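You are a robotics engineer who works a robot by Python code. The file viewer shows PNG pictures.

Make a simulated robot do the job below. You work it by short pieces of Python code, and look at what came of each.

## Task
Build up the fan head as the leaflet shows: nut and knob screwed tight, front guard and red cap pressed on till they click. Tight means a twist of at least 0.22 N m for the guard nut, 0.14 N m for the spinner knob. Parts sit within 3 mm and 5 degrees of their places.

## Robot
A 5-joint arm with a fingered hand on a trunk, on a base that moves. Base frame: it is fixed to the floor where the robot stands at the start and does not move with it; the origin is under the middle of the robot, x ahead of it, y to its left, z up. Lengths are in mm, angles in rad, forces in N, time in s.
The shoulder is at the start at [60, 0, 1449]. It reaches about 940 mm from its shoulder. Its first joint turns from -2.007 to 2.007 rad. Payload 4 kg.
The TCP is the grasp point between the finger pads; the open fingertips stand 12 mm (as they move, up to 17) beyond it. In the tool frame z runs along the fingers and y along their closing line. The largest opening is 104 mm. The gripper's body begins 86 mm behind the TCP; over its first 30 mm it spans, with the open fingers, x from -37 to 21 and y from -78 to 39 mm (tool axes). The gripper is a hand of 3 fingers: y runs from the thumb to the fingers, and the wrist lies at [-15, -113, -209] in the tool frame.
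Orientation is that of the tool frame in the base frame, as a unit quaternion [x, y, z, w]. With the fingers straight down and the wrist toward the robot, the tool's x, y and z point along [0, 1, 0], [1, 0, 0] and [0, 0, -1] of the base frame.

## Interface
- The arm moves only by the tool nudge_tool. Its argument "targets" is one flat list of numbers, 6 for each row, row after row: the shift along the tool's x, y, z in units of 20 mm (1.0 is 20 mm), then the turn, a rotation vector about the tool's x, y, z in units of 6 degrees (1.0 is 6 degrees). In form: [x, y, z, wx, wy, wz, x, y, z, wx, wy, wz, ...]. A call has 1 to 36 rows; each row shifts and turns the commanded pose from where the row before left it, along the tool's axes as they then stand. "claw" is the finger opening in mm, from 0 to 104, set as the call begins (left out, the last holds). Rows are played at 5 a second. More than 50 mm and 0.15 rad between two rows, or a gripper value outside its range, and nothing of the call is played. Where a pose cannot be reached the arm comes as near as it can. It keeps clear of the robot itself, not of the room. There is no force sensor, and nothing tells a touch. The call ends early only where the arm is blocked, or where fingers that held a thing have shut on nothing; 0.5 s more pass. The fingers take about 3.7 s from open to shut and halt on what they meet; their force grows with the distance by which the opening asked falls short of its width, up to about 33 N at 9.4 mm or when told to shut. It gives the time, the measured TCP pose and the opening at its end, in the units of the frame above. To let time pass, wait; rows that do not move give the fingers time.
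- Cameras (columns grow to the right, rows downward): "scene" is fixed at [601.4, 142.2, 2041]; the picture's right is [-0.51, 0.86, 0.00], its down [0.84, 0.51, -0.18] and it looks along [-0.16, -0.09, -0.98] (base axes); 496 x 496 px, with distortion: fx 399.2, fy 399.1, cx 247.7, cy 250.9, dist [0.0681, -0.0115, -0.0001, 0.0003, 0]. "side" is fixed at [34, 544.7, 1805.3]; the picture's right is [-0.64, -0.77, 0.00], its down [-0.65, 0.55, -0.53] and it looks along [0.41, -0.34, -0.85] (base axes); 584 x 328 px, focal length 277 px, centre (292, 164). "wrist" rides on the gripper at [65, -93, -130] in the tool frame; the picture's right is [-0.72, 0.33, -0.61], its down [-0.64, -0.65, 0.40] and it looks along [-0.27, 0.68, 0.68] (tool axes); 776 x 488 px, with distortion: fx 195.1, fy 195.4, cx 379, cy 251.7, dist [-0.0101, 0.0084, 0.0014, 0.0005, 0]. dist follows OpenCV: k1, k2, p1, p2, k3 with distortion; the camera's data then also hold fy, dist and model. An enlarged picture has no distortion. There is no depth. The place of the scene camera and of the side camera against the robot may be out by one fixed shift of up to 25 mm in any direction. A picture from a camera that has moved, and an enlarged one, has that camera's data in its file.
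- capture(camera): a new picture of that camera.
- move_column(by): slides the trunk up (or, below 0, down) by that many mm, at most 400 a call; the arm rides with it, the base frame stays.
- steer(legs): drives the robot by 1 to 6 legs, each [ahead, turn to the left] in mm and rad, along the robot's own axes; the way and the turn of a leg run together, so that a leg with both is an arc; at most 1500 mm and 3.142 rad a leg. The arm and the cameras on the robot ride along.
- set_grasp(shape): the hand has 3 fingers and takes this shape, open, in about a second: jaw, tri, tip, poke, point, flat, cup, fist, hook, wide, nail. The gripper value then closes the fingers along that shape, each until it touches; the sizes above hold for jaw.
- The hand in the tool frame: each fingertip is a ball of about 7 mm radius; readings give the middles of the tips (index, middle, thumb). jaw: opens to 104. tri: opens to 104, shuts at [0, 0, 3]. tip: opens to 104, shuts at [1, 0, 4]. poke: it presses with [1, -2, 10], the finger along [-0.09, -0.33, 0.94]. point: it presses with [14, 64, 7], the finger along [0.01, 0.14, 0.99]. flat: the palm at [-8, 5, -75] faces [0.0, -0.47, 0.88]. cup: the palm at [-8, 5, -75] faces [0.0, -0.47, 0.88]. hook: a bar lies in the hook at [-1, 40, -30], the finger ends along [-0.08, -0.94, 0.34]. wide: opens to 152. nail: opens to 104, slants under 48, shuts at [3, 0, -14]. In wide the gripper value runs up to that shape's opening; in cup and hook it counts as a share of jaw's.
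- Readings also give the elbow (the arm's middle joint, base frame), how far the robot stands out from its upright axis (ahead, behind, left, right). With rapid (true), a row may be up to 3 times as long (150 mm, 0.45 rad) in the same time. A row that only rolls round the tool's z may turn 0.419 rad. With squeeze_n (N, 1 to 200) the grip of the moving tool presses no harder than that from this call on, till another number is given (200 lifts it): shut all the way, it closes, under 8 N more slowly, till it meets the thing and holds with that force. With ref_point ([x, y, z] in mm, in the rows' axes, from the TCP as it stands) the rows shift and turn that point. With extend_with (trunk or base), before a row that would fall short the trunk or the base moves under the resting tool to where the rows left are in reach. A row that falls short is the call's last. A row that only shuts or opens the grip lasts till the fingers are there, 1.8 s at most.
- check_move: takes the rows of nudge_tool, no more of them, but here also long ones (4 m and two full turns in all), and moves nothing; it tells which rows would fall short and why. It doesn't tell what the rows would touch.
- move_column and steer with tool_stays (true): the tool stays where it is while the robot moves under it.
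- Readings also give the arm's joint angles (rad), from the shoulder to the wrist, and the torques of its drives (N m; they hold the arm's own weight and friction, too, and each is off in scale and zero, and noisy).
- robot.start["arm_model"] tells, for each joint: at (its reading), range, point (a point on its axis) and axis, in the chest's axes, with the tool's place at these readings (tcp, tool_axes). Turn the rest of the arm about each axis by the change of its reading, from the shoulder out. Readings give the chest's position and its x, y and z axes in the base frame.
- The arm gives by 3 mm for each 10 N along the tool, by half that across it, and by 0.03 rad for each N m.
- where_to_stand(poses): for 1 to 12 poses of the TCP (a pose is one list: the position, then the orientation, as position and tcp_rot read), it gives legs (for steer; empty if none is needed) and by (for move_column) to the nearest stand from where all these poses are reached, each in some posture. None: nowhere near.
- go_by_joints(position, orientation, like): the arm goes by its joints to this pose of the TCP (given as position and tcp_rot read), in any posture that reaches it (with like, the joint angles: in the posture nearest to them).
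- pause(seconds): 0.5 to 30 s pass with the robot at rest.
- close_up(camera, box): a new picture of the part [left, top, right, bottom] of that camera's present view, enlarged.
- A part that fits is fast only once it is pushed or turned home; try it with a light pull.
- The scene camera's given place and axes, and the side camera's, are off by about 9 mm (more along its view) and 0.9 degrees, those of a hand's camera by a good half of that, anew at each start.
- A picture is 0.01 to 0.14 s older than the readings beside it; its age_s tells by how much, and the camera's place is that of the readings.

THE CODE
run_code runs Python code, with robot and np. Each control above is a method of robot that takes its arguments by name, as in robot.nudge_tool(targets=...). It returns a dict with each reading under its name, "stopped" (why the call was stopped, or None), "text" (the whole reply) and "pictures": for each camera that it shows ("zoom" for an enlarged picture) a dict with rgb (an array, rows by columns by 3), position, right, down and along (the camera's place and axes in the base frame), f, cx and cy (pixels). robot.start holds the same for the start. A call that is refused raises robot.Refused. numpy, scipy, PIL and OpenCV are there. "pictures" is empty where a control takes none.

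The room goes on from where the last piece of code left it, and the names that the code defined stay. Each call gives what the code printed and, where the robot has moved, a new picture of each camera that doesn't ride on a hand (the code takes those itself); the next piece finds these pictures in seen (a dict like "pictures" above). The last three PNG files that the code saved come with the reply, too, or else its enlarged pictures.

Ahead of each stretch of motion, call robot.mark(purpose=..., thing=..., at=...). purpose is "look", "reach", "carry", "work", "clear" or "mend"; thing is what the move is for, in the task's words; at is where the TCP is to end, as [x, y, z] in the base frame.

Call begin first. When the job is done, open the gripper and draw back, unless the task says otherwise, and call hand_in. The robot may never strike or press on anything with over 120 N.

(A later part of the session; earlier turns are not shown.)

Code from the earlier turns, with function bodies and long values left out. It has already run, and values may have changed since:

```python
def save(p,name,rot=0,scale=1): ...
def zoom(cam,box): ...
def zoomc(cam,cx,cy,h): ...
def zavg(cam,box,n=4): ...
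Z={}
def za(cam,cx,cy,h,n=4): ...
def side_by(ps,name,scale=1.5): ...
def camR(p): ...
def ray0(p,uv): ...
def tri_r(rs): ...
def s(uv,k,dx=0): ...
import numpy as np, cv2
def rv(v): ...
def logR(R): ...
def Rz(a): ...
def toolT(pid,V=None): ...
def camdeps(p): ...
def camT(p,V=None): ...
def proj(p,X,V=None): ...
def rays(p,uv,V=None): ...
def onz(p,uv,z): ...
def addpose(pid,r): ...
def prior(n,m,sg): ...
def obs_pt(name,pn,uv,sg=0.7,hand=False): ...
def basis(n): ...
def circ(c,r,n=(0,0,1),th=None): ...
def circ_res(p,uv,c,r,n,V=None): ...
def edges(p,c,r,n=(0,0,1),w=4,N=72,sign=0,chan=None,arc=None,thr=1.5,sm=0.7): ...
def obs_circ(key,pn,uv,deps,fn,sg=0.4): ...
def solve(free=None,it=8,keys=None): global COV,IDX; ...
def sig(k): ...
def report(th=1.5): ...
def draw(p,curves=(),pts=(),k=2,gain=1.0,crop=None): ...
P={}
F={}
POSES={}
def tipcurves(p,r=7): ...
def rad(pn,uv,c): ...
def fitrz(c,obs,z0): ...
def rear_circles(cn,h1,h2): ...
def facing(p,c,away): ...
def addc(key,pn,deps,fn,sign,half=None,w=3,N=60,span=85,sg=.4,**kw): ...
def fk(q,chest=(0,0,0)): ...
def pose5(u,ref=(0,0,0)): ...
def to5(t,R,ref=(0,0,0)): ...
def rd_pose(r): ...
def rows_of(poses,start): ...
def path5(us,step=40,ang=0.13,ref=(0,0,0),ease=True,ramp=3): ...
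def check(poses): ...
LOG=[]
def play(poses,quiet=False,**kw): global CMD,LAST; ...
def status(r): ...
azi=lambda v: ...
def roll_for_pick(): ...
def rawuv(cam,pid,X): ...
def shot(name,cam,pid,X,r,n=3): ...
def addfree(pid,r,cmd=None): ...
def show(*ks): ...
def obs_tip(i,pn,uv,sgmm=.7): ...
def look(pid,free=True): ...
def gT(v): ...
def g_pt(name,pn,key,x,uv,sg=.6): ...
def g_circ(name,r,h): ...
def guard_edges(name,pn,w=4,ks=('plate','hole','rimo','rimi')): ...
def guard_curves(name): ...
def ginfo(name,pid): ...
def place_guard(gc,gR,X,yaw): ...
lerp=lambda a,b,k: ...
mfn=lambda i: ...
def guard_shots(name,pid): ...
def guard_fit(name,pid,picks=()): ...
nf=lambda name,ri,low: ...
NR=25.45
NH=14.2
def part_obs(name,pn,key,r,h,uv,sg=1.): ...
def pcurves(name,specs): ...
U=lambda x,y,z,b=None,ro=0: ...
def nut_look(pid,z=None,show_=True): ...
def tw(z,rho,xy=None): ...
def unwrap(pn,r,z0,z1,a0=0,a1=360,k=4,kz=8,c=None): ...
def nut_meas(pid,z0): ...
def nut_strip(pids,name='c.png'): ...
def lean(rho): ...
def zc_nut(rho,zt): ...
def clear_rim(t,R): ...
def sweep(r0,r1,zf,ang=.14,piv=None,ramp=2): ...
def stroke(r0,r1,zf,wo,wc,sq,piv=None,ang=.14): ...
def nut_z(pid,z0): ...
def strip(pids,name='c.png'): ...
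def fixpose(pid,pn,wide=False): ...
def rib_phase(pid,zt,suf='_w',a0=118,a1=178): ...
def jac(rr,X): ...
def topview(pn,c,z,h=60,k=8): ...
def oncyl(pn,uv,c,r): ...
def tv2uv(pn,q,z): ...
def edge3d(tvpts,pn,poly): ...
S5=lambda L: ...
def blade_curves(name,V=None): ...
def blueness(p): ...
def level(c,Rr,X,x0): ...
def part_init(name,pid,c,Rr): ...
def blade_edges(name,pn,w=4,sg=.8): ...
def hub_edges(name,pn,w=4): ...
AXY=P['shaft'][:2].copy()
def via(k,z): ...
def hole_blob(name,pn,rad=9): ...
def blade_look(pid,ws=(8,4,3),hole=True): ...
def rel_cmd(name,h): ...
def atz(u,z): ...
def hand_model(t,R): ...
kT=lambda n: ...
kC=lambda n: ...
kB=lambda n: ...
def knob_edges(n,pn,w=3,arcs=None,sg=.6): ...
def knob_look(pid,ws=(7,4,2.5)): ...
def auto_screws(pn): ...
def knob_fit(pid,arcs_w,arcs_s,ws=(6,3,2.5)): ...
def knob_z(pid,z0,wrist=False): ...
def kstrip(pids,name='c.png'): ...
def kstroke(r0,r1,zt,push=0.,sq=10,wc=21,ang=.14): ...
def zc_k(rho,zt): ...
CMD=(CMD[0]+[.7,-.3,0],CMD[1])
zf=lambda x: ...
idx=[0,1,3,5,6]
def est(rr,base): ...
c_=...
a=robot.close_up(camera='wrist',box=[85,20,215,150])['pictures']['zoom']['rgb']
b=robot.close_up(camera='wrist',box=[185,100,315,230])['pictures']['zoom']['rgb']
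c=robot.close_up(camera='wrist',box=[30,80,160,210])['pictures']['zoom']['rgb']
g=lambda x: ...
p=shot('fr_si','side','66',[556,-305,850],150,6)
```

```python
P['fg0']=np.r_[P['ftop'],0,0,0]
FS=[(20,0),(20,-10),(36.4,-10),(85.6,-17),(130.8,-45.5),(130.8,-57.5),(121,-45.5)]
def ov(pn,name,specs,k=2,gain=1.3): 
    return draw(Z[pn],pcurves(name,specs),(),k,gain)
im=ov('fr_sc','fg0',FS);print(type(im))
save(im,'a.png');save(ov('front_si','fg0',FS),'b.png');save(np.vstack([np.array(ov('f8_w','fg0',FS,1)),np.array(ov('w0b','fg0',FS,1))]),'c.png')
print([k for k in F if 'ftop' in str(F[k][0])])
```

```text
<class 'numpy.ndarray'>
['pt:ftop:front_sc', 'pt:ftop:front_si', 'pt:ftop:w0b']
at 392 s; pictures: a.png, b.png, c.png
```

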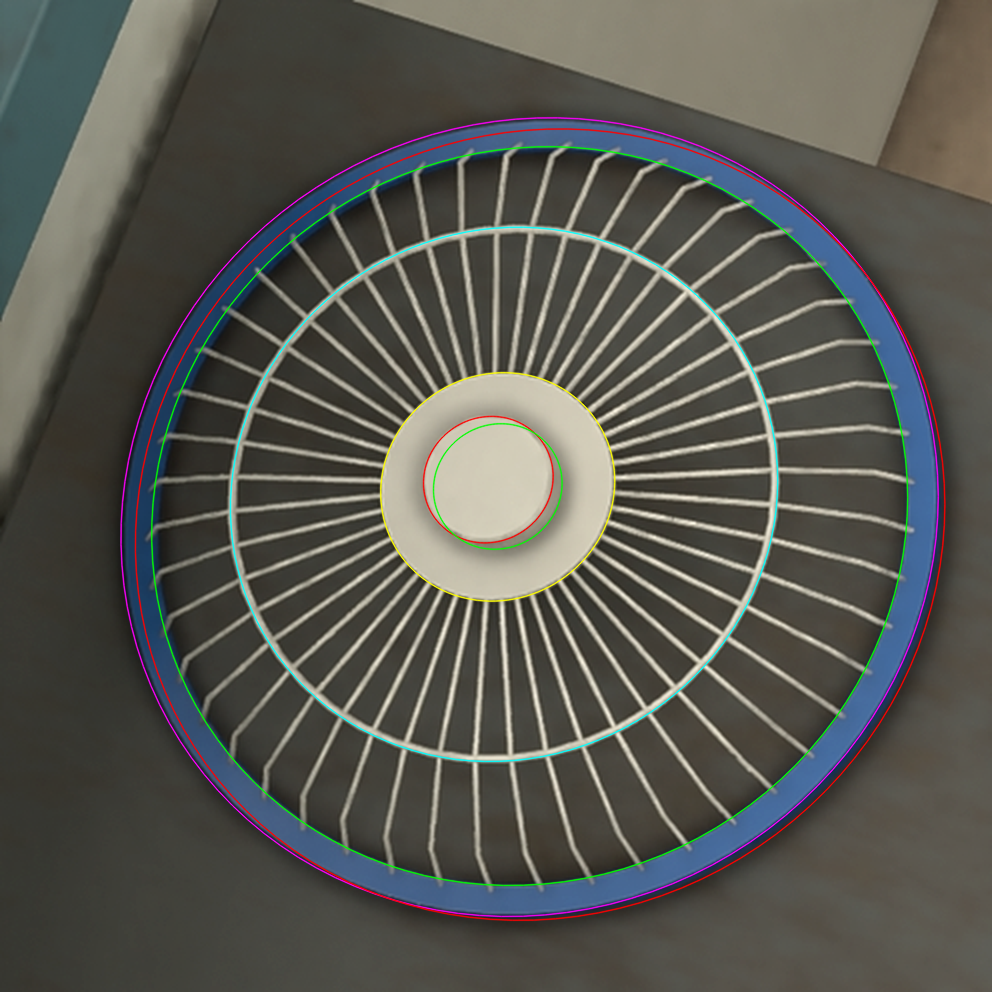

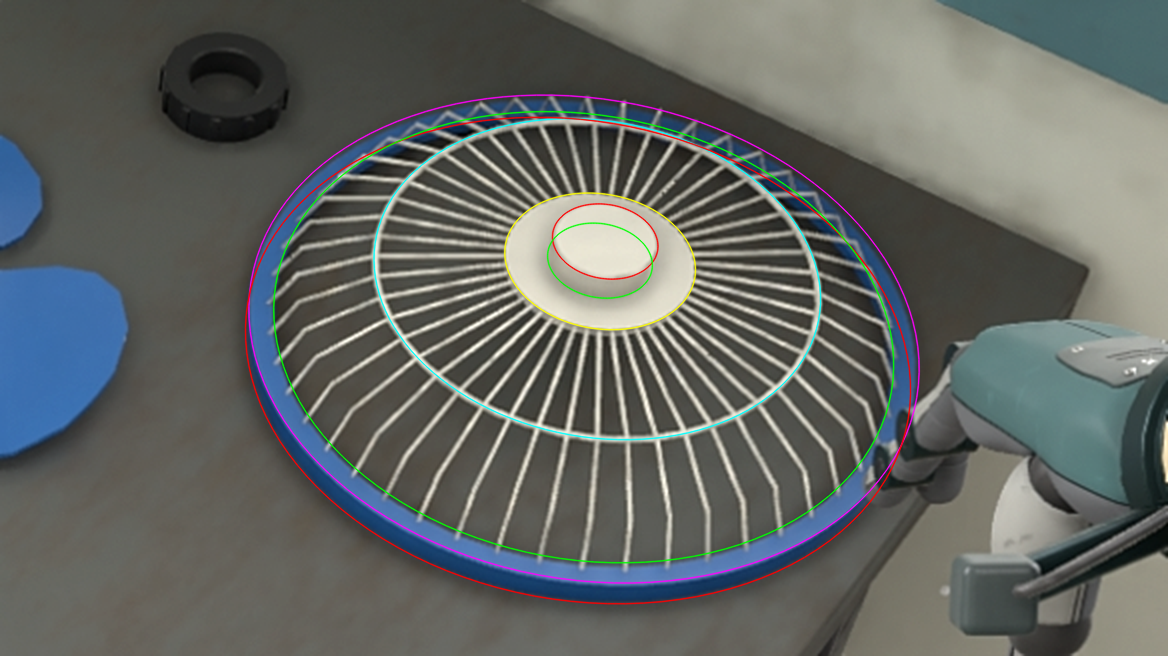

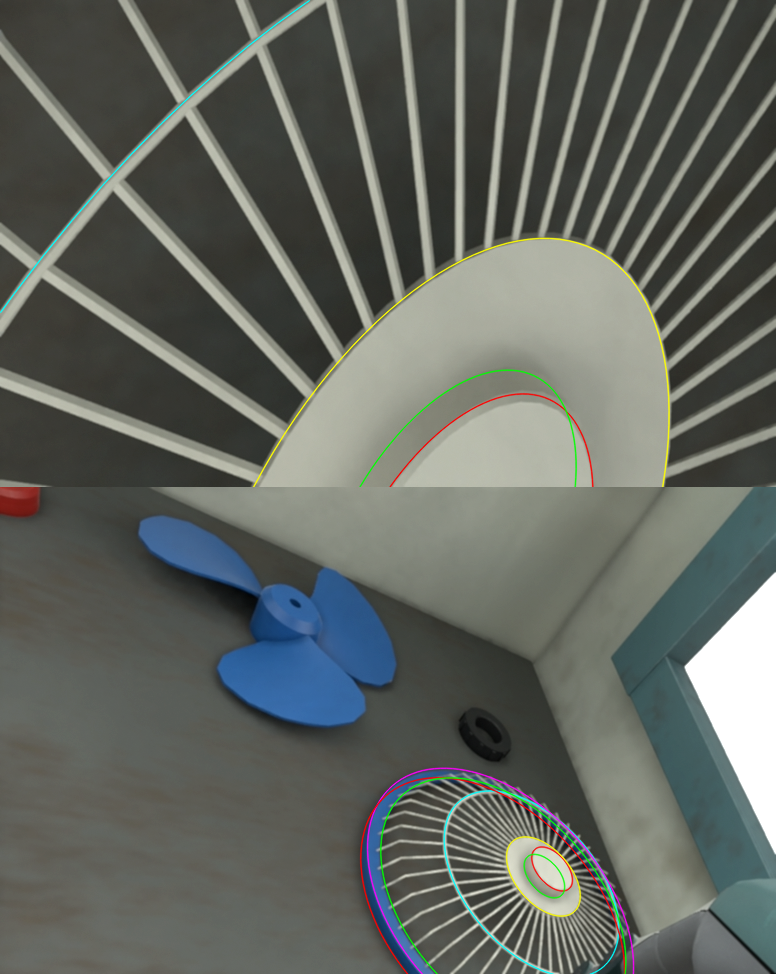

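```python
ims=[]
for pn in ['n10_si','n11_si','k39_si','k40_si']:
    p=Z[pn];t,R=toolT(p['pid']);q=proj(p,t)
    im=draw(p,tipcurves(p),(),4,1.6);q=(q*4).astype(int)
    im=np.pad(im,((300,300),(400,400),(0,0)))[q[1]+300-250:q[1]+300+200,q[0]+400-330:q[0]+400+330]
    ims.append(im);print(pn,t,R[:,2],POSES[p['pid']]['fingertips'])
save(np.vstack([np.hstack(ims[:2]),np.hstack(ims[2:])]),'a.png')
print(NR,NH)
for e in LOG:
    rr=e if isinstance(e,dict) else [x for x in e if isinstance(x,dict)][0]
    if rr['time']<62 or 168<rr['time']<200: print(rr['time'],rr['position'],rr['width'],np.array(rr['joint torques'])[idx],rr['fingertips'])
```

```text
n10_si [ 748.82  -296.196  831.283] [ 0.002  0.001 -1.   ] [[6.5, 28.0, 4.4], [-10.6, 28.6, 4.0], [0.1, -29.5, 2.4]]
n11_si [461.959 111.719 941.768] [ 0. -0. -1.] [[5.5, 27.5, 3.6], [-10.6, 28.6, 4.0], [-1.2, -30.4, 2.7]]
k39_si [654.83  125.516 836.557] [-0.236 -0.041 -0.971] [[5.7, 19.1, 4.8], [-11.0, 20.0, 3.7], [-0.4, -17.9, 3.4]]
k40_si [ 461.897  113.095 1001.03 ] [-0.22  -0.047 -0.974] [[5.7, 19.1, 4.8], [-11.2, 21.1, 4.0], [0.2, -19.1, 3.5]]
25.45 14.2
7.0 [274.1, 358.8, 925.7] 44.5 [  1.2  -17.96  -0.7   -0.17  -0.13] [[6.2, 28.9, 4.0], [-11.4, 28.6, 4.1], [0.1, -28.8, 3.1]]
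8.6 [275.1, 356.5, 858.6] 44.5 [  0.75 -18.59  -1.41  -0.14  -0.05] [[6.2, 28.9, 4.0], [-11.4, 28.6, 4.1], [0.1, -28.8, 3.1]]
11.3 [275.1, 356.2, 858.4] 0.6 [  0.25 -18.76  -1.79  -0.2   -0.07] [[6.4, 3.7, 3.5], [-10.5, 3.5, 1.9], [-0.1, -9.1, 2.4]]
15.1 [341.8, 95.9, 1033.8] 0.0 [ -0.07 -15.51   0.22  -0.16  -0.07] [[5.2, 3.3, 4.6], [-10.6, 3.2, 3.1], [-0.1, -9.1, 2.4]]
16.9 [341.8, 94.9, 965.6] 0.5 [  0.51 -16.67   0.74  -0.25  -0.02] [[5.2, 3.3, 4.6], [-10.6, 5.3, 3.5], [-0.8, -8.6, 2.5]]
18.4 [340.8, 96.8, 954.2] 0.5 [ -0.25 -16.5    0.33  -0.38  -0.02] [[5.2, 3.3, 4.6], [-10.6, 5.3, 3.5], [0.1, -9.0, 1.5]]
19.7 [340.4, 96.0, 947.2] 0.6 [  0.74 -15.57   0.29  -0.26  -0.09] [[5.2, 3.3, 4.6], [-12.0, 5.1, 1.7], [0.1, -9.0, 1.5]]
20.8 [340.4, 96.0, 946.9] 44.2 [  0.69 -15.42   1.23  -0.01  -0.04] [[5.9, 28.8, 3.7], [-11.2, 28.6, 3.9], [0.3, -30.8, 3.2]]
27.0 [748.8, -294.6, 1068.2] 65.9 [  0.53 -24.21  -6.67  -0.82  -0.05] [[6.1, 41.0, 4.0], [-11.6, 40.8, 2.8], [0.3, -42.4, 3.3]]
31.5 [748.7, -296.7, 831.2] 65.8 [  0.7  -23.23  -6.32  -0.63  -0.02] [[6.1, 41.0, 4.0], [-11.6, 40.8, 2.8], [0.3, -42.4, 3.3]]
33.4 [748.9, -296.3, 831.4] 42.5 [  1.17 -21.08  -6.07  -0.27  -0.13] [[6.5, 28.0, 4.4], [-10.6, 28.6, 4.0], [0.1, -29.5, 2.4]]
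38.0 [461.7, 111.2, 941.8] 40.5 [  0.37 -13.65  -2.7   -0.75   0.01] [[5.5, 27.5, 3.6], [-10.6, 28.6, 4.0], [-1.2, -30.4, 2.7]]
39.4 [464.0, 114.0, 930.2] 40.4 [  0.45 -14.2   -2.14  -0.86  -0.03] [[5.5, 27.5, 3.6], [-10.6, 28.6, 4.0], [-1.2, -30.4, 2.7]]
40.2 [463.6, 113.0, 931.2] 40.5 [  0.11 -11.53  -1.73  -0.25   0.06] [[5.5, 27.5, 3.6], [-11.5, 28.3, 3.4], [0.1, -29.8, 3.0]]
42.0 [465.4, 110.0, 931.0] 42.5 [  1.   -12.42  -0.71  -0.49  -0.07] [[5.5, 27.5, 3.6], [-11.5, 28.3, 3.4], [0.6, -30.7, 3.5]]
45.8 [462.3, 112.0, 927.9] 60.9 [  0.31 -12.83  -0.11  -0.49   0.02] [[6.7, 37.3, 4.5], [-11.3, 38.1, 4.6], [-0.7, -37.8, 2.7]]
50.6 [463.3, 108.2, 929.9] 43.3 [  0.24 -12.91   0.01  -0.67   0.23] [[6.0, 28.1, 4.7], [-10.8, 27.3, 2.7], [-1.4, -31.2, 3.2]]
54.8 [461.8, 111.9, 928.5] 61.2 [  0.28 -12.21   0.1   -0.49  -0.04] [[4.5, 37.4, 4.1], [-11.3, 37.3, 4.6], [0.5, -38.5, 2.6]]
59.3 [465.0, 110.5, 930.8] 43.2 [  1.57 -12.14   1.38  -0.29  -0.02] [[6.6, 28.3, 4.1], [-10.0, 28.7, 3.9], [-0.5, -31.1, 3.3]]
172.5 [744.9, -109.3, 888.2] 58.5 [ -0.65 -21.73  -5.84  -0.87   0.03] [[6.5, 35.1, 3.4], [-11.2, 35.3, 4.4], [0.2, -35.8, 3.3]]
174.0 [744.9, -110.7, 846.4] 59.0 [  1.08 -21.67  -5.14  -0.55  -0.02] [[6.5, 35.1, 3.4], [-11.2, 35.3, 4.4], [0.0, -37.3, 3.4]]
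175.5 [745.0, -110.4, 847.7] 38.0 [  1.09 -19.01  -4.32  -0.33   0.02] [[5.9, 23.0, 4.0], [-11.3, 24.1, 2.7], [-1.1, -26.4, 1.6]]
176.8 [743.1, -109.1, 860.5] 36.5 [  0.78 -23.38  -6.14  -0.72  -0.07] [[6.1, 22.6, 3.9], [-11.2, 23.7, 4.3], [0.1, -27.9, 3.1]]
181.0 [460.7, 114.5, 1014.1] 34.2 [  0.26 -12.95  -4.06  -0.79  -0.03] [[7.0, 22.5, 4.3], [-11.2, 23.7, 4.3], [-1.5, -28.6, 2.8]]
182.0 [462.0, 115.3, 1008.4] 34.1 [  0.61 -12.29  -3.75  -0.91  -0.04] [[5.7, 21.7, 3.8], [-11.2, 23.7, 4.3], [-1.5, -28.6, 2.8]]
183.2 [462.0, 115.6, 999.5] 34.1 [  0.84 -13.08  -3.28  -0.81   0.02] [[5.7, 21.7, 3.8], [-11.2, 23.7, 4.3], [-1.5, -28.6, 2.8]]
185.1 [461.6, 116.1, 960.3] 34.0 [  0.48 -13.7   -3.37  -0.85  -0.02] [[5.7, 21.7, 3.8], [-11.2, 23.7, 4.3], [-1.5, -28.6, 2.8]]
185.5 [462.0, 115.5, 959.2] 34.1 [  0.69 -12.09  -2.8   -0.58  -0.05] [[5.7, 21.7, 3.8], [-11.2, 23.7, 4.3], [-1.5, -28.6, 2.8]]
189.8 [655.0, 124.8, 865.7] 54.2 [  0.48 -20.96  -5.24  -0.65  -0.03] [[5.7, 34.3, 4.0], [-11.1, 33.6, 4.3], [0.6, -35.5, 2.2]]
191.4 [654.9, 125.4, 837.6] 36.5 [ -0.01 -16.48  -2.59  -0.01  -0.11] [[5.6, 23.5, 2.9], [-11.1, 26.1, 3.9], [0.2, -26.3, 3.2]]
192.7 [653.9, 124.1, 836.5] 24.9 [  1.31 -17.52  -3.77   0.02  -0.1 ] [[5.7, 19.1, 4.8], [-11.0, 20.0, 3.7], [-0.4, -17.9, 3.4]]
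196.3 [461.0, 112.6, 1002.0] 23.6 [  0.69 -13.45  -3.88  -0.7   -0.05] [[5.7, 19.1, 4.8], [-11.2, 21.1, 4.0], [0.2, -19.1, 3.5]]
198.0 [462.9, 113.5, 994.4] 23.6 [  0.83 -12.75  -4.24  -0.59  -0.05] [[5.7, 19.1, 4.8], [-11.2, 21.1, 4.0], [0.2, -19.1, 3.5]]
199.3 [460.5, 113.9, 988.8] 24.4 [ -0.27 -12.28  -3.19  -0.34   0.01] [[5.5, 18.2, 4.0], [-9.9, 19.6, 3.2], [0.4, -18.5, 3.6]]
at 392 s; pictures: a.png
```

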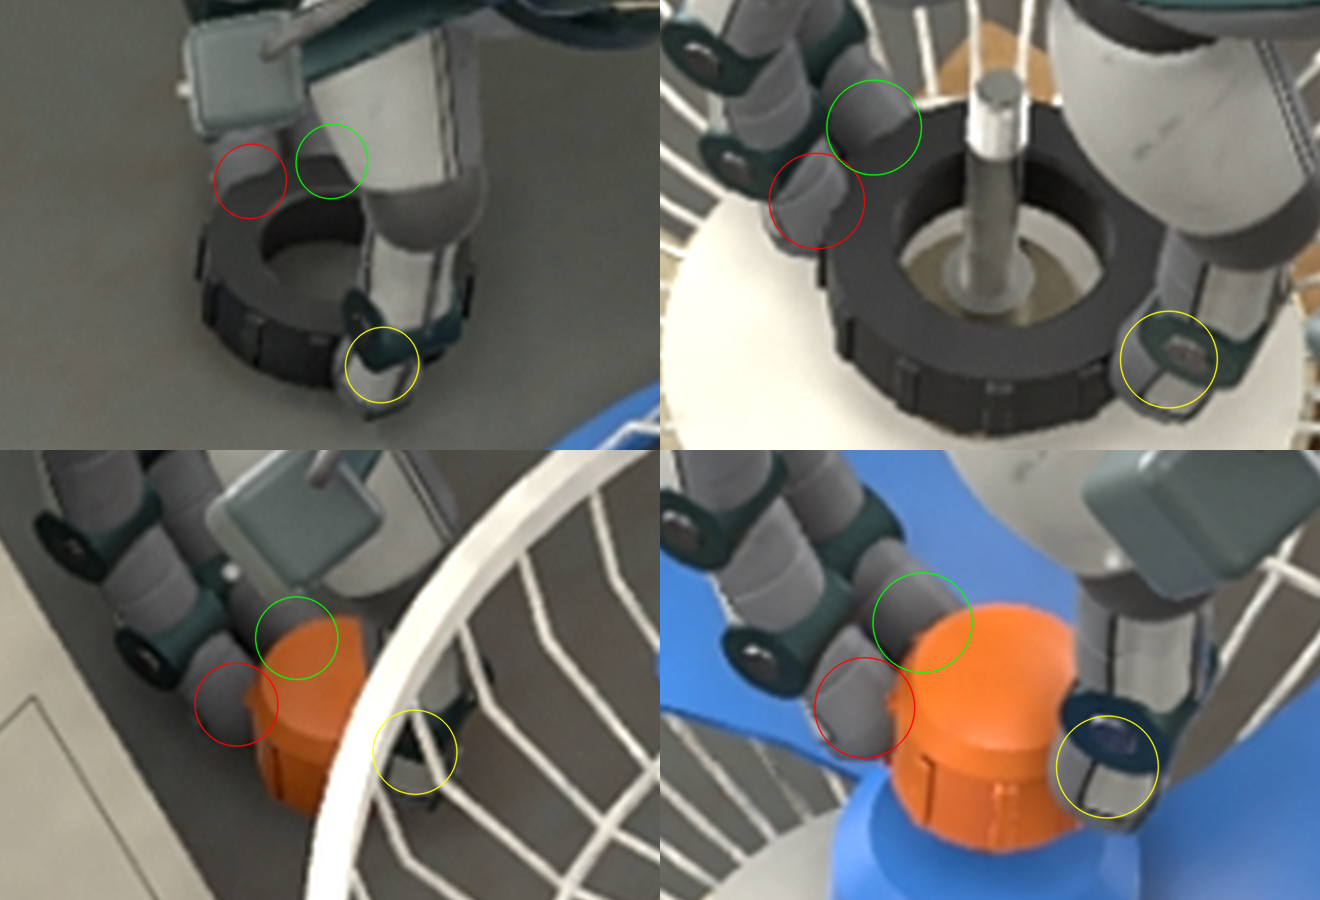

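```python
FP=np.array([-2.5,0,3.7]);fx,fy=P['ftop'][:2]
u0=to5(*CMD,FP)[0];u1=U(fx,fy,876.6);print(u0)
us=[u0,np.r_[u0[:2],992,u0[3],u0[4]],np.r_[u0[:2]+[1,-4],1006,lerp(u0,u1,.1)[3:]],via(.15,1018),via(.45,1008),via(.8,965),via(.97,922),via(1,897),u1]
ps=[CMD]+path5(us,step=42,ref=FP);txt=check(ps);print(len(ps),txt);assert 'fall short' not in txt
print(np.array([t+R_@FP for t,R_ in ps]).round(0))
```

```text
[464.47  110.066 978.291  39.105  22.   ]
16 every row is in reach
fingertips at the last pose, as now bent (base frame): [[572.0, -305.0, 876.0], [567.0, -322.0, 876.0], [549.0, -288.0, 877.0]]
[[ 464.  110.  978.]
 [ 464.  110.  991.]
 [ 468.   97. 1011.]
 [ 476.   60. 1018.]
 [ 484.   21. 1017.]
 [ 492.  -17. 1015.]
 [ 501.  -55. 1011.]
 [ 509.  -93. 1006.]
 [ 517. -130.  998.]
 [ 525. -166.  986.]
 [ 533. -202.  973.]
 [ 541. -238.  958.]
 [ 548. -272.  941.]
 [ 554. -299.  914.]
 [ 556. -306.  890.]
 [ 556. -306.  877.]]
at 392 s; pictures: scene, side
```

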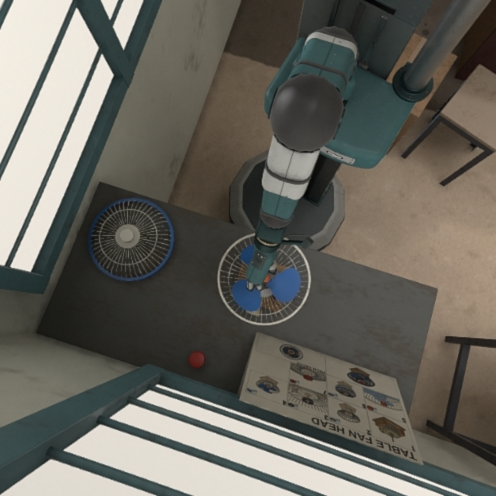

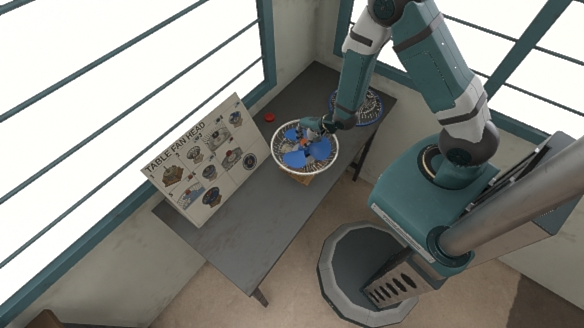

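```python
us=[atz(u0,981.5),np.r_[u0[:2],995,u0[3],u0[4]],np.r_[u0[:2]+[1,-4],1008,lerp(u0,u1,.1)[3:]],via(.15,1020),via(.45,1008),via(.8,965),via(.97,925),via(1,900),atz(u1,877.2)]
ps=[pose5(atz(u0,z),FP) for z in(978.8,979.4,980.2,981.5)]+path5(us,step=40,ref=FP,ramp=4);txt=check(ps);assert 'fall short' not in txt
robot.mark(purpose='reach',thing='front guard',at=list(ps[-1][0].round(1)))
r=play(ps,claw=55);print(r['fingertips'])
look('67')
X=[fx,fy,868]
shot('f67_w','wrist','67',X,60);shot('f67_si','side','67',X,60);shot('f67_sc','scene','67',X,60)
print(knob_z('67',985.4));kstrip(['64','67'])
ims=[draw(Z[pn],pcurves('fg0',FS[:3])+tipcurves(Z[pn]),(),k,1.3) for pn,k in[('f67_w',1),('f67_si',2),('f67_sc',2)]]
save(ims[0],'a.png');side_by(ims[1:],'b.png',.8)
```

```text
t 397.4 pos [ 558.1 -304.2  879.2] err [ 1.113 -0.627 -1.7  ] rot err mrad [ 3.5  1.9 -2.1] w 54.6 tq [0.9, -18.68, -2.73, -0.53, -0.04] chest [0.8, 0.4, 1306.9] stop None
[[5.8, 35.0, 4.6], [-10.6, 34.1, 3.1], [-0.4, -35.3, 2.9]]
[985.31 985.44]
at 397 s; pictures: scene, side, c.png, a.png, b.png
```

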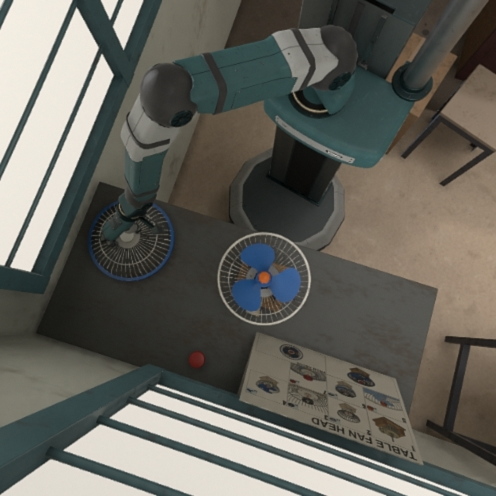

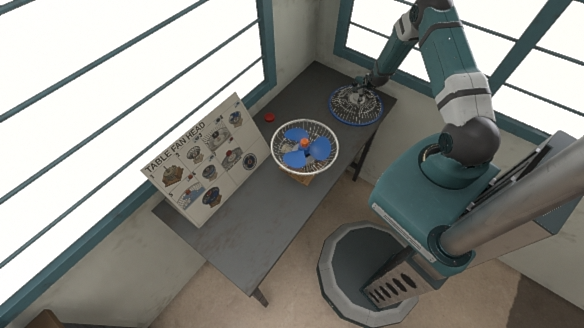

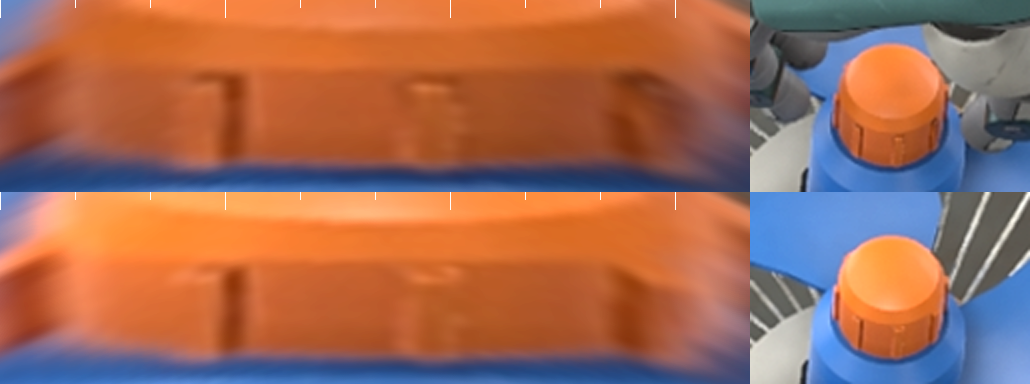

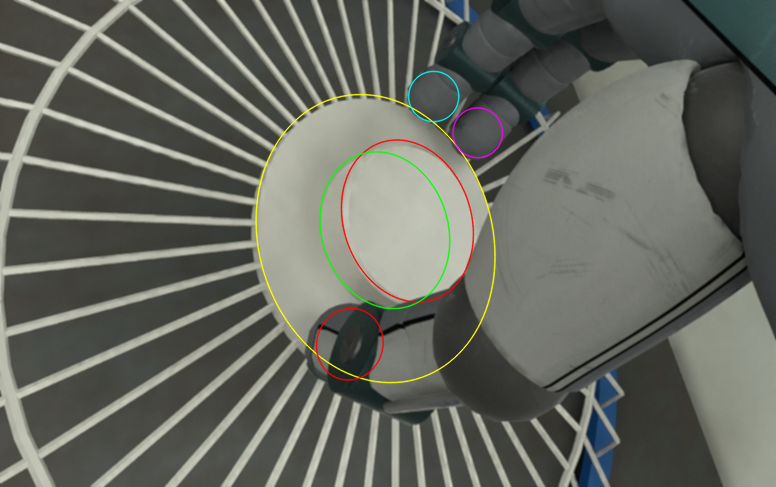

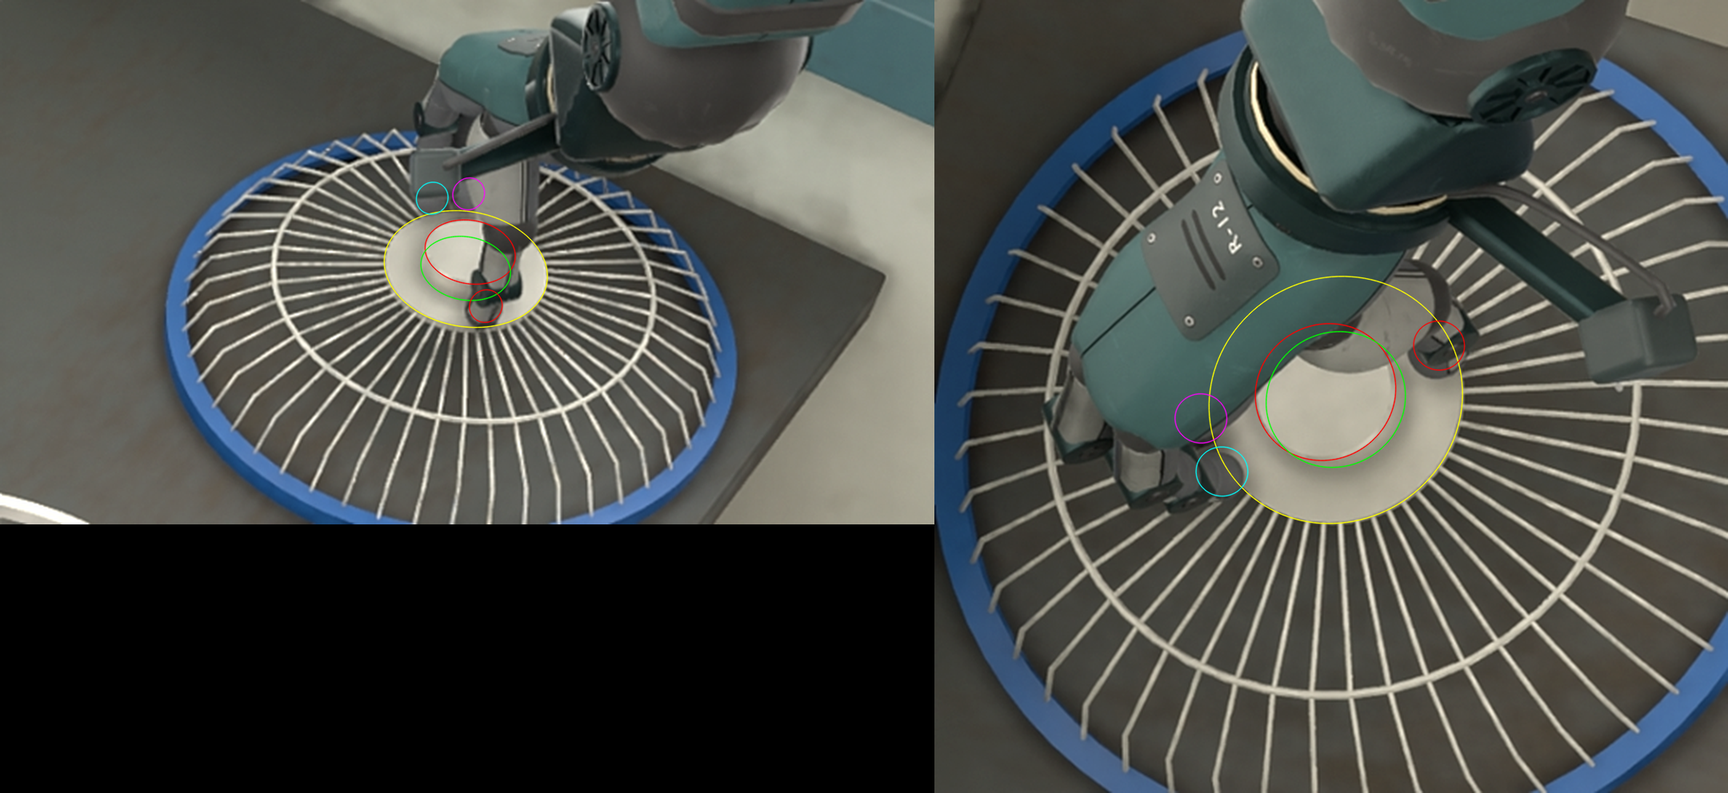

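```python
shot('r67_sc','scene','67',[*AXY,955],145,6);shot('r67_si','side','67',[*AXY,955],145,6)
ps=[pose5(atz(u1,z),FP) for z in (876.6,876.0,875.4)]+[pose5(atz(u1,875.4),FP)]
robot.mark(purpose='reach',thing='front guard',at=list(ps[-1][0].round(1)))
r=play(ps,claw=27,squeeze_n=14);print(r['fingertips'])
look('68')
X=[fx,fy,868]
shot('f68_w','wrist','68',X,60);shot('f68_si','side','68',[fx,fy,845],140);shot('f68_sc','scene','68',[fx,fy,845],145)
ims=[draw(Z[pn],pcurves('fg0',FS)+tipcurves(Z[pn]),(),k,1.3) for pn,k in[('f68_w',2),('f68_si',2),('f68_sc',2)]]
save(ims[0],'a.png');side_by(ims[1:],'b.png',.8)
side_by([draw(Z[pn],guard_curves('g7'),(),2,1.3) for pn in['r67_sc','r67_si']],'c.png',.8)
```

```text
t 399.1 pos [ 558.4 -304.   879.5] err [ 1.413 -0.427  0.4  ] rot err mrad [-0.8 -2.7  0.6] w 41.5 tq [0.94, -16.22, -2.45, -0.11, -0.06] chest [0.6, 0.5, 1306.8] stop None
[[6.0, 19.9, 2.9], [-10.6, 34.1, 3.1], [0.8, -26.7, 3.1]]
at 399 s; pictures: scene, side, a.png, b.png, c.png
```

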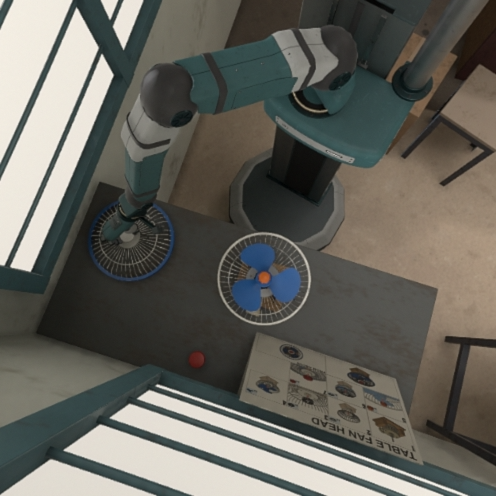

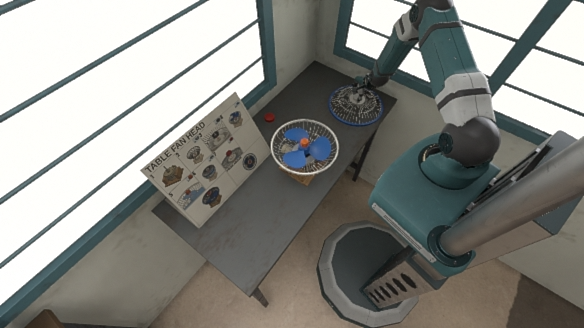

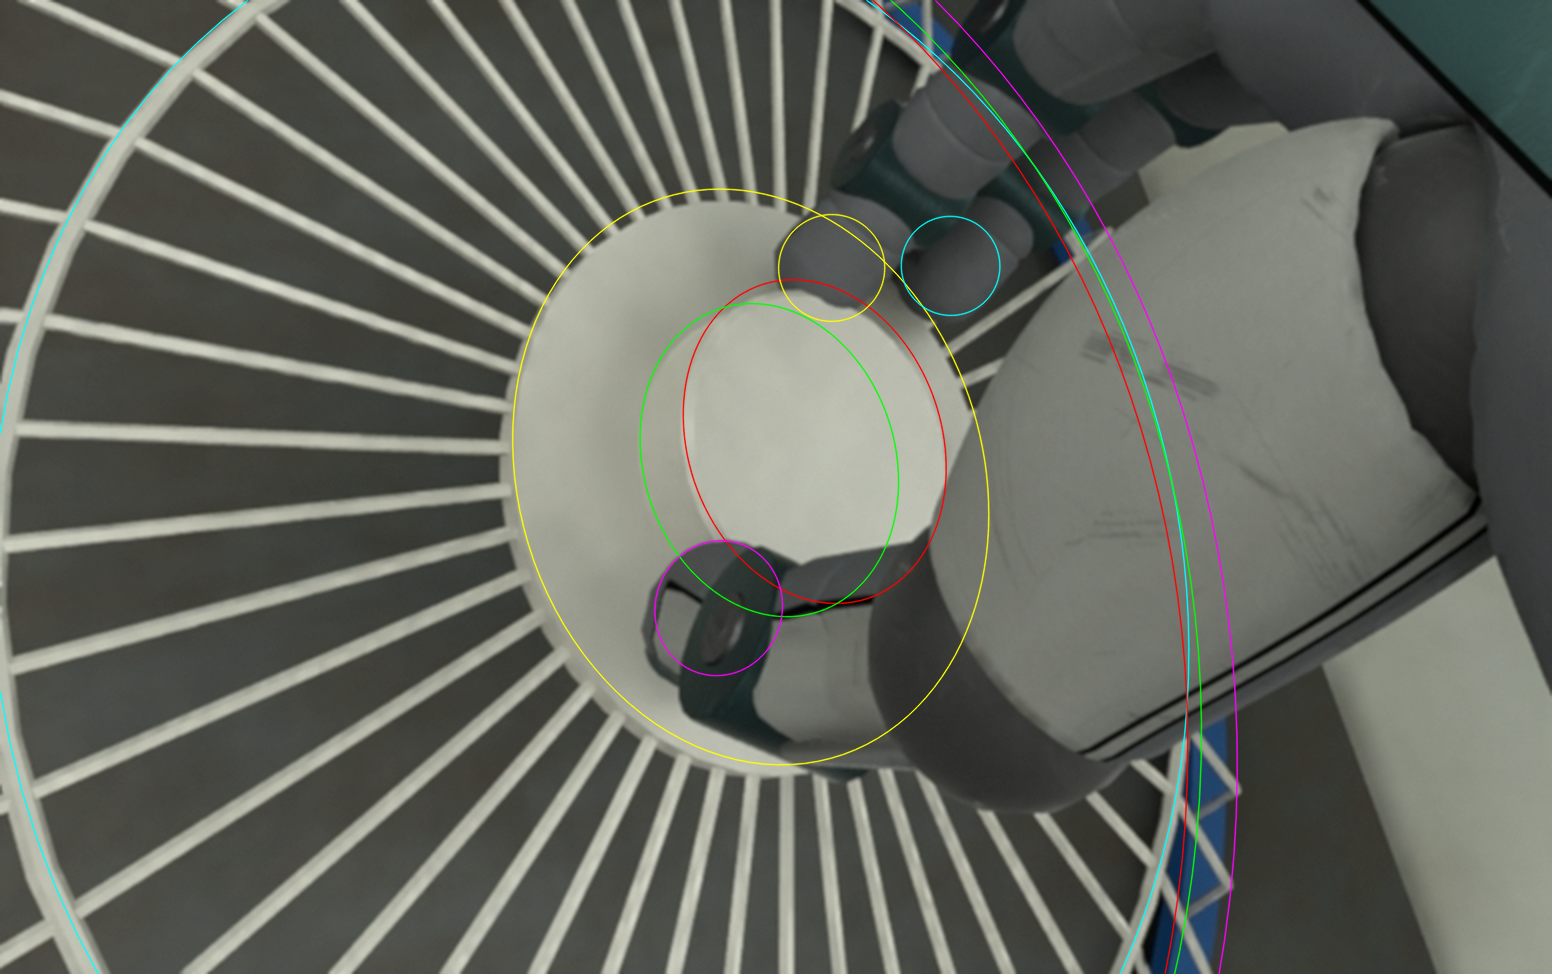

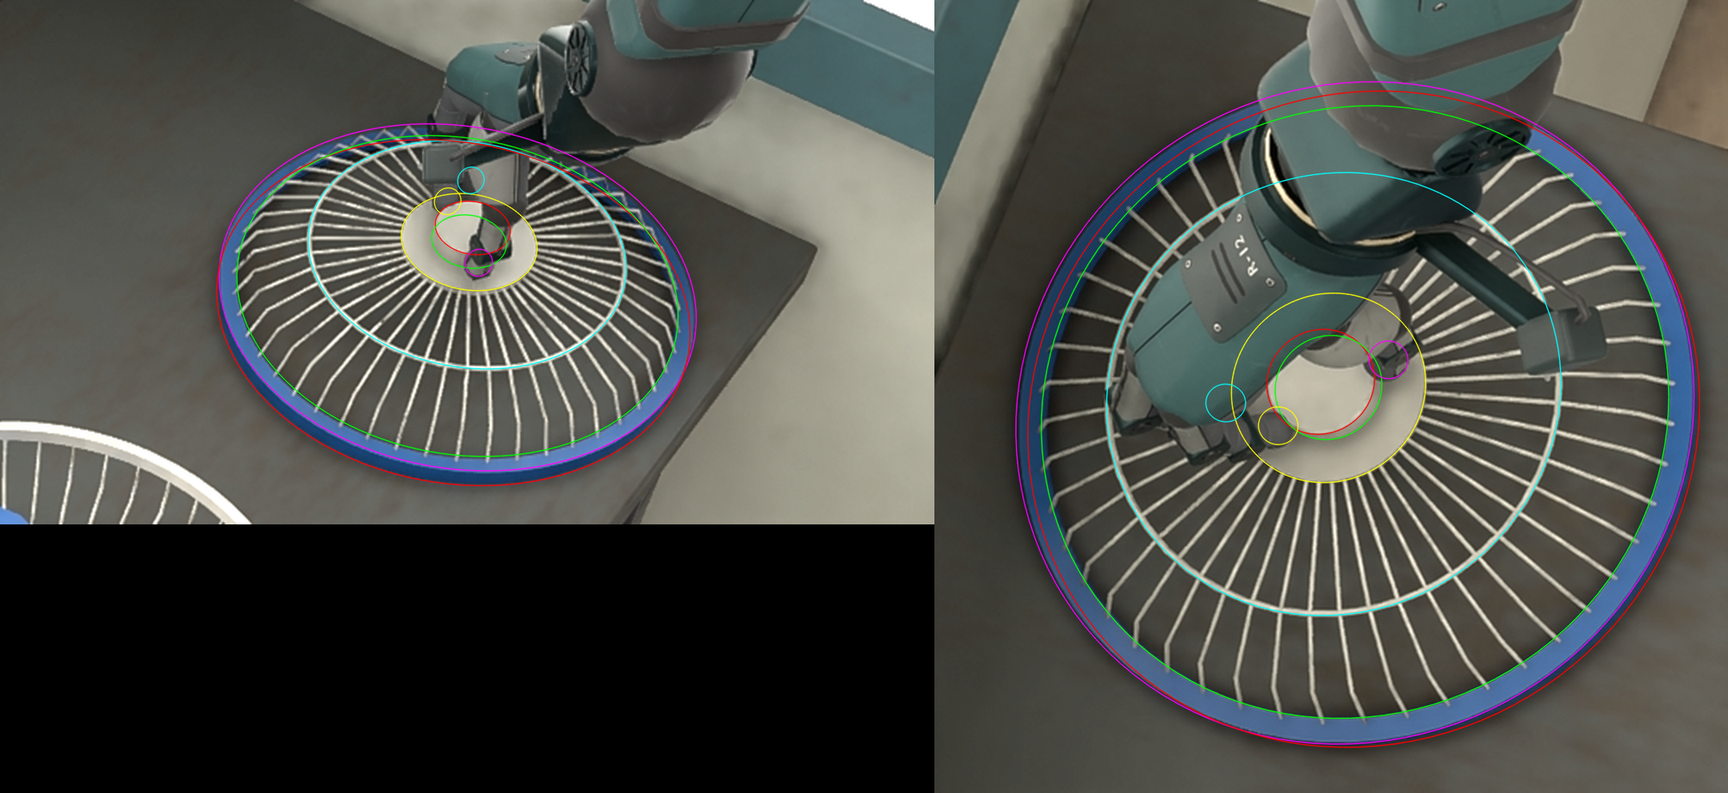

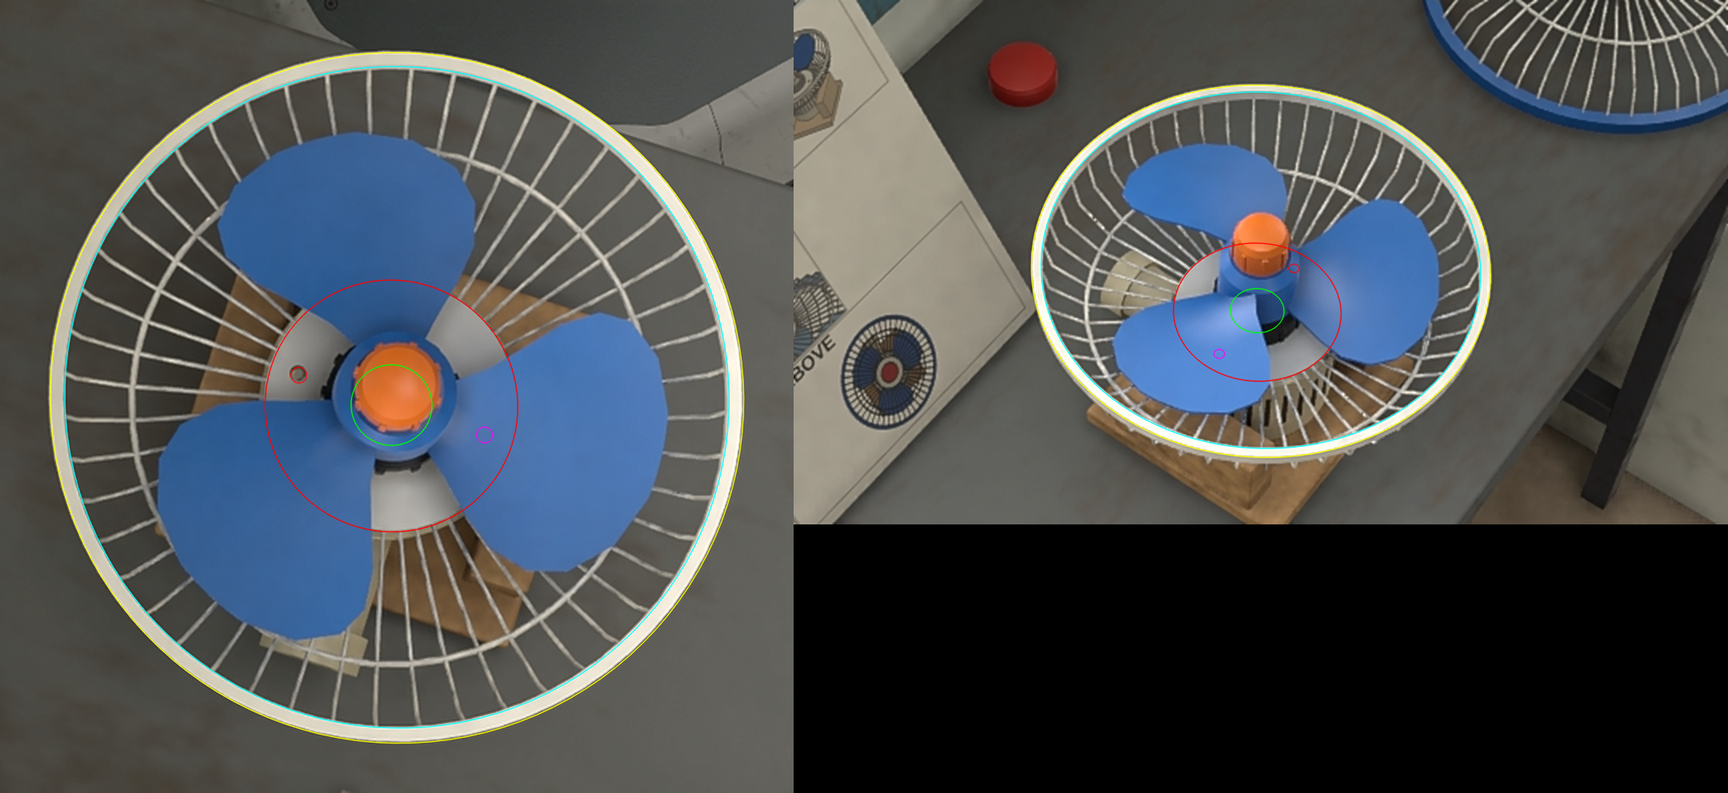

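```python
u1[:2]+=[-0.9,0.5]
ps=[pose5(atz(u1,z),FP) for z in (876.6,877.6,877.8)]
robot.mark(purpose='mend',thing='front guard',at=list(ps[-1][0].round(1)))
r=play(ps,claw=43);print(r['fingertips'])
look('69')
shot('f69_w','wrist','69',X,60)
save(draw(Z['f69_w'],pcurves('fg0',FS)+tipcurves(Z['f69_w']),(),2,1.3),'a.png')
```

```text
t 401.0 pos [ 557.8 -302.8  879.2] err [ 1.712  0.273 -2.3  ] rot err mrad [ 5.3  2.9 -2. ] w 43.7 tq [-0.14, -19.36, -3.17, -0.61, 0.02] chest [1.2, 0.1, 1306.8] stop None
[[6.0, 21.0, 3.1], [-12.6, 34.9, 4.5], [-0.6, -28.9, 3.0]]
at 401 s; pictures: scene, side, a.png
```

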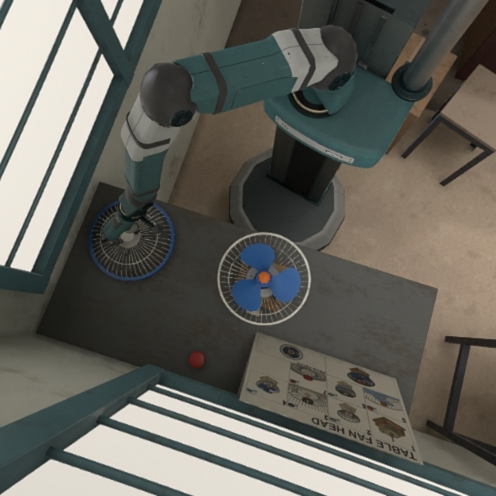

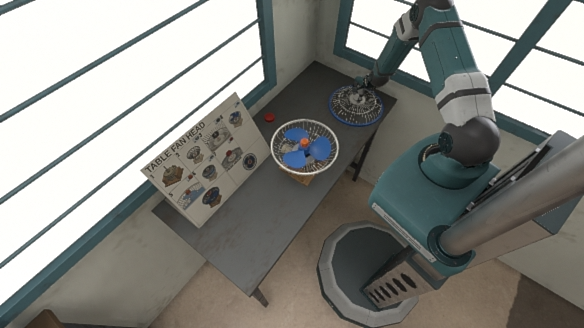

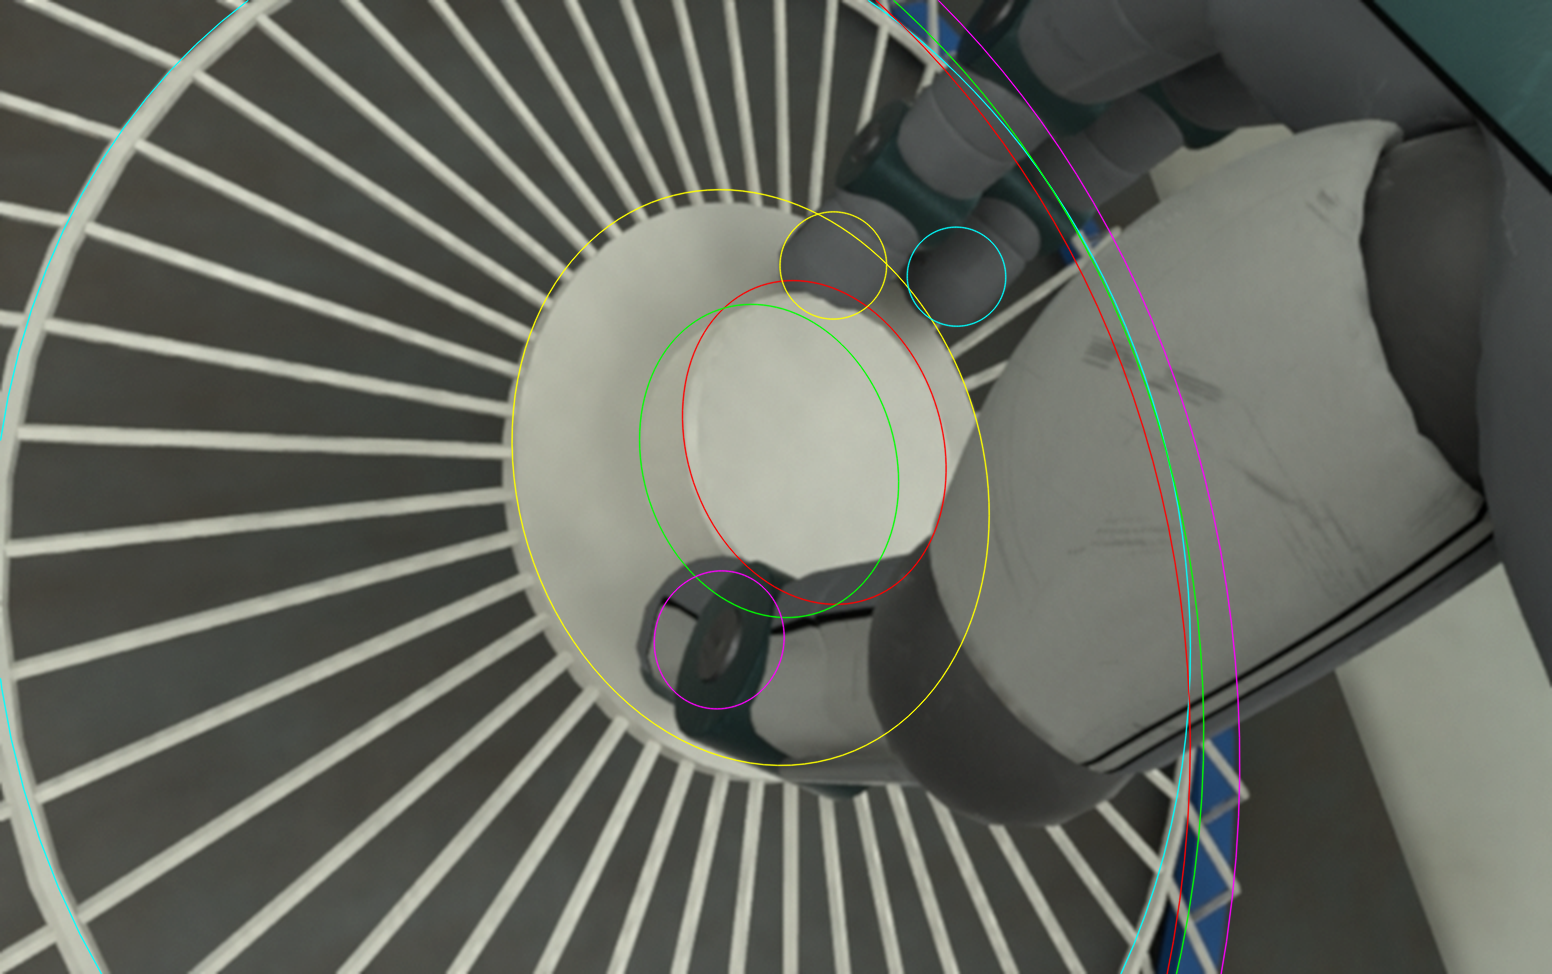

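```python
CMD=(CMD[0]+np.array([1.2,-.2,-2.0]),CMD[1])
u1=to5(*CMD,FP)[0];print(u1)
u1=U(fx-1.0,fy+.7,878.2)
ps=[pose5(atz(u1,z),FP) for z in (877.2,878.2,878.3)]
robot.mark(purpose='mend',thing='front guard',at=list(ps[-1][0].round(1)))
r=play(ps,claw=47);print(r['fingertips'])
look('70')
shot('f70_w','wrist','70',X,60)
save(draw(Z['f70_w'],pcurves('fg0',FS)+tipcurves(Z['f70_w']),(),2,1.3),'a.png')
```

```text
[ 555.929 -305.372  875.8     37.003    0.047]
t 402.1 pos [ 556.6 -303.5  881.5] err [ 0.613 -0.627 -0.5  ] rot err mrad [ 5.3  2.9 -2.2] w 45.8 tq [0.41, -20.36, -3.84, -0.84, -0.06] chest [1.1, 0.2, 1306.8] stop None
[[7.0, 28.1, 3.7], [-11.2, 31.4, 4.2], [-0.4, -30.8, 3.2]]
at 402 s; pictures: scene, side, a.png
```

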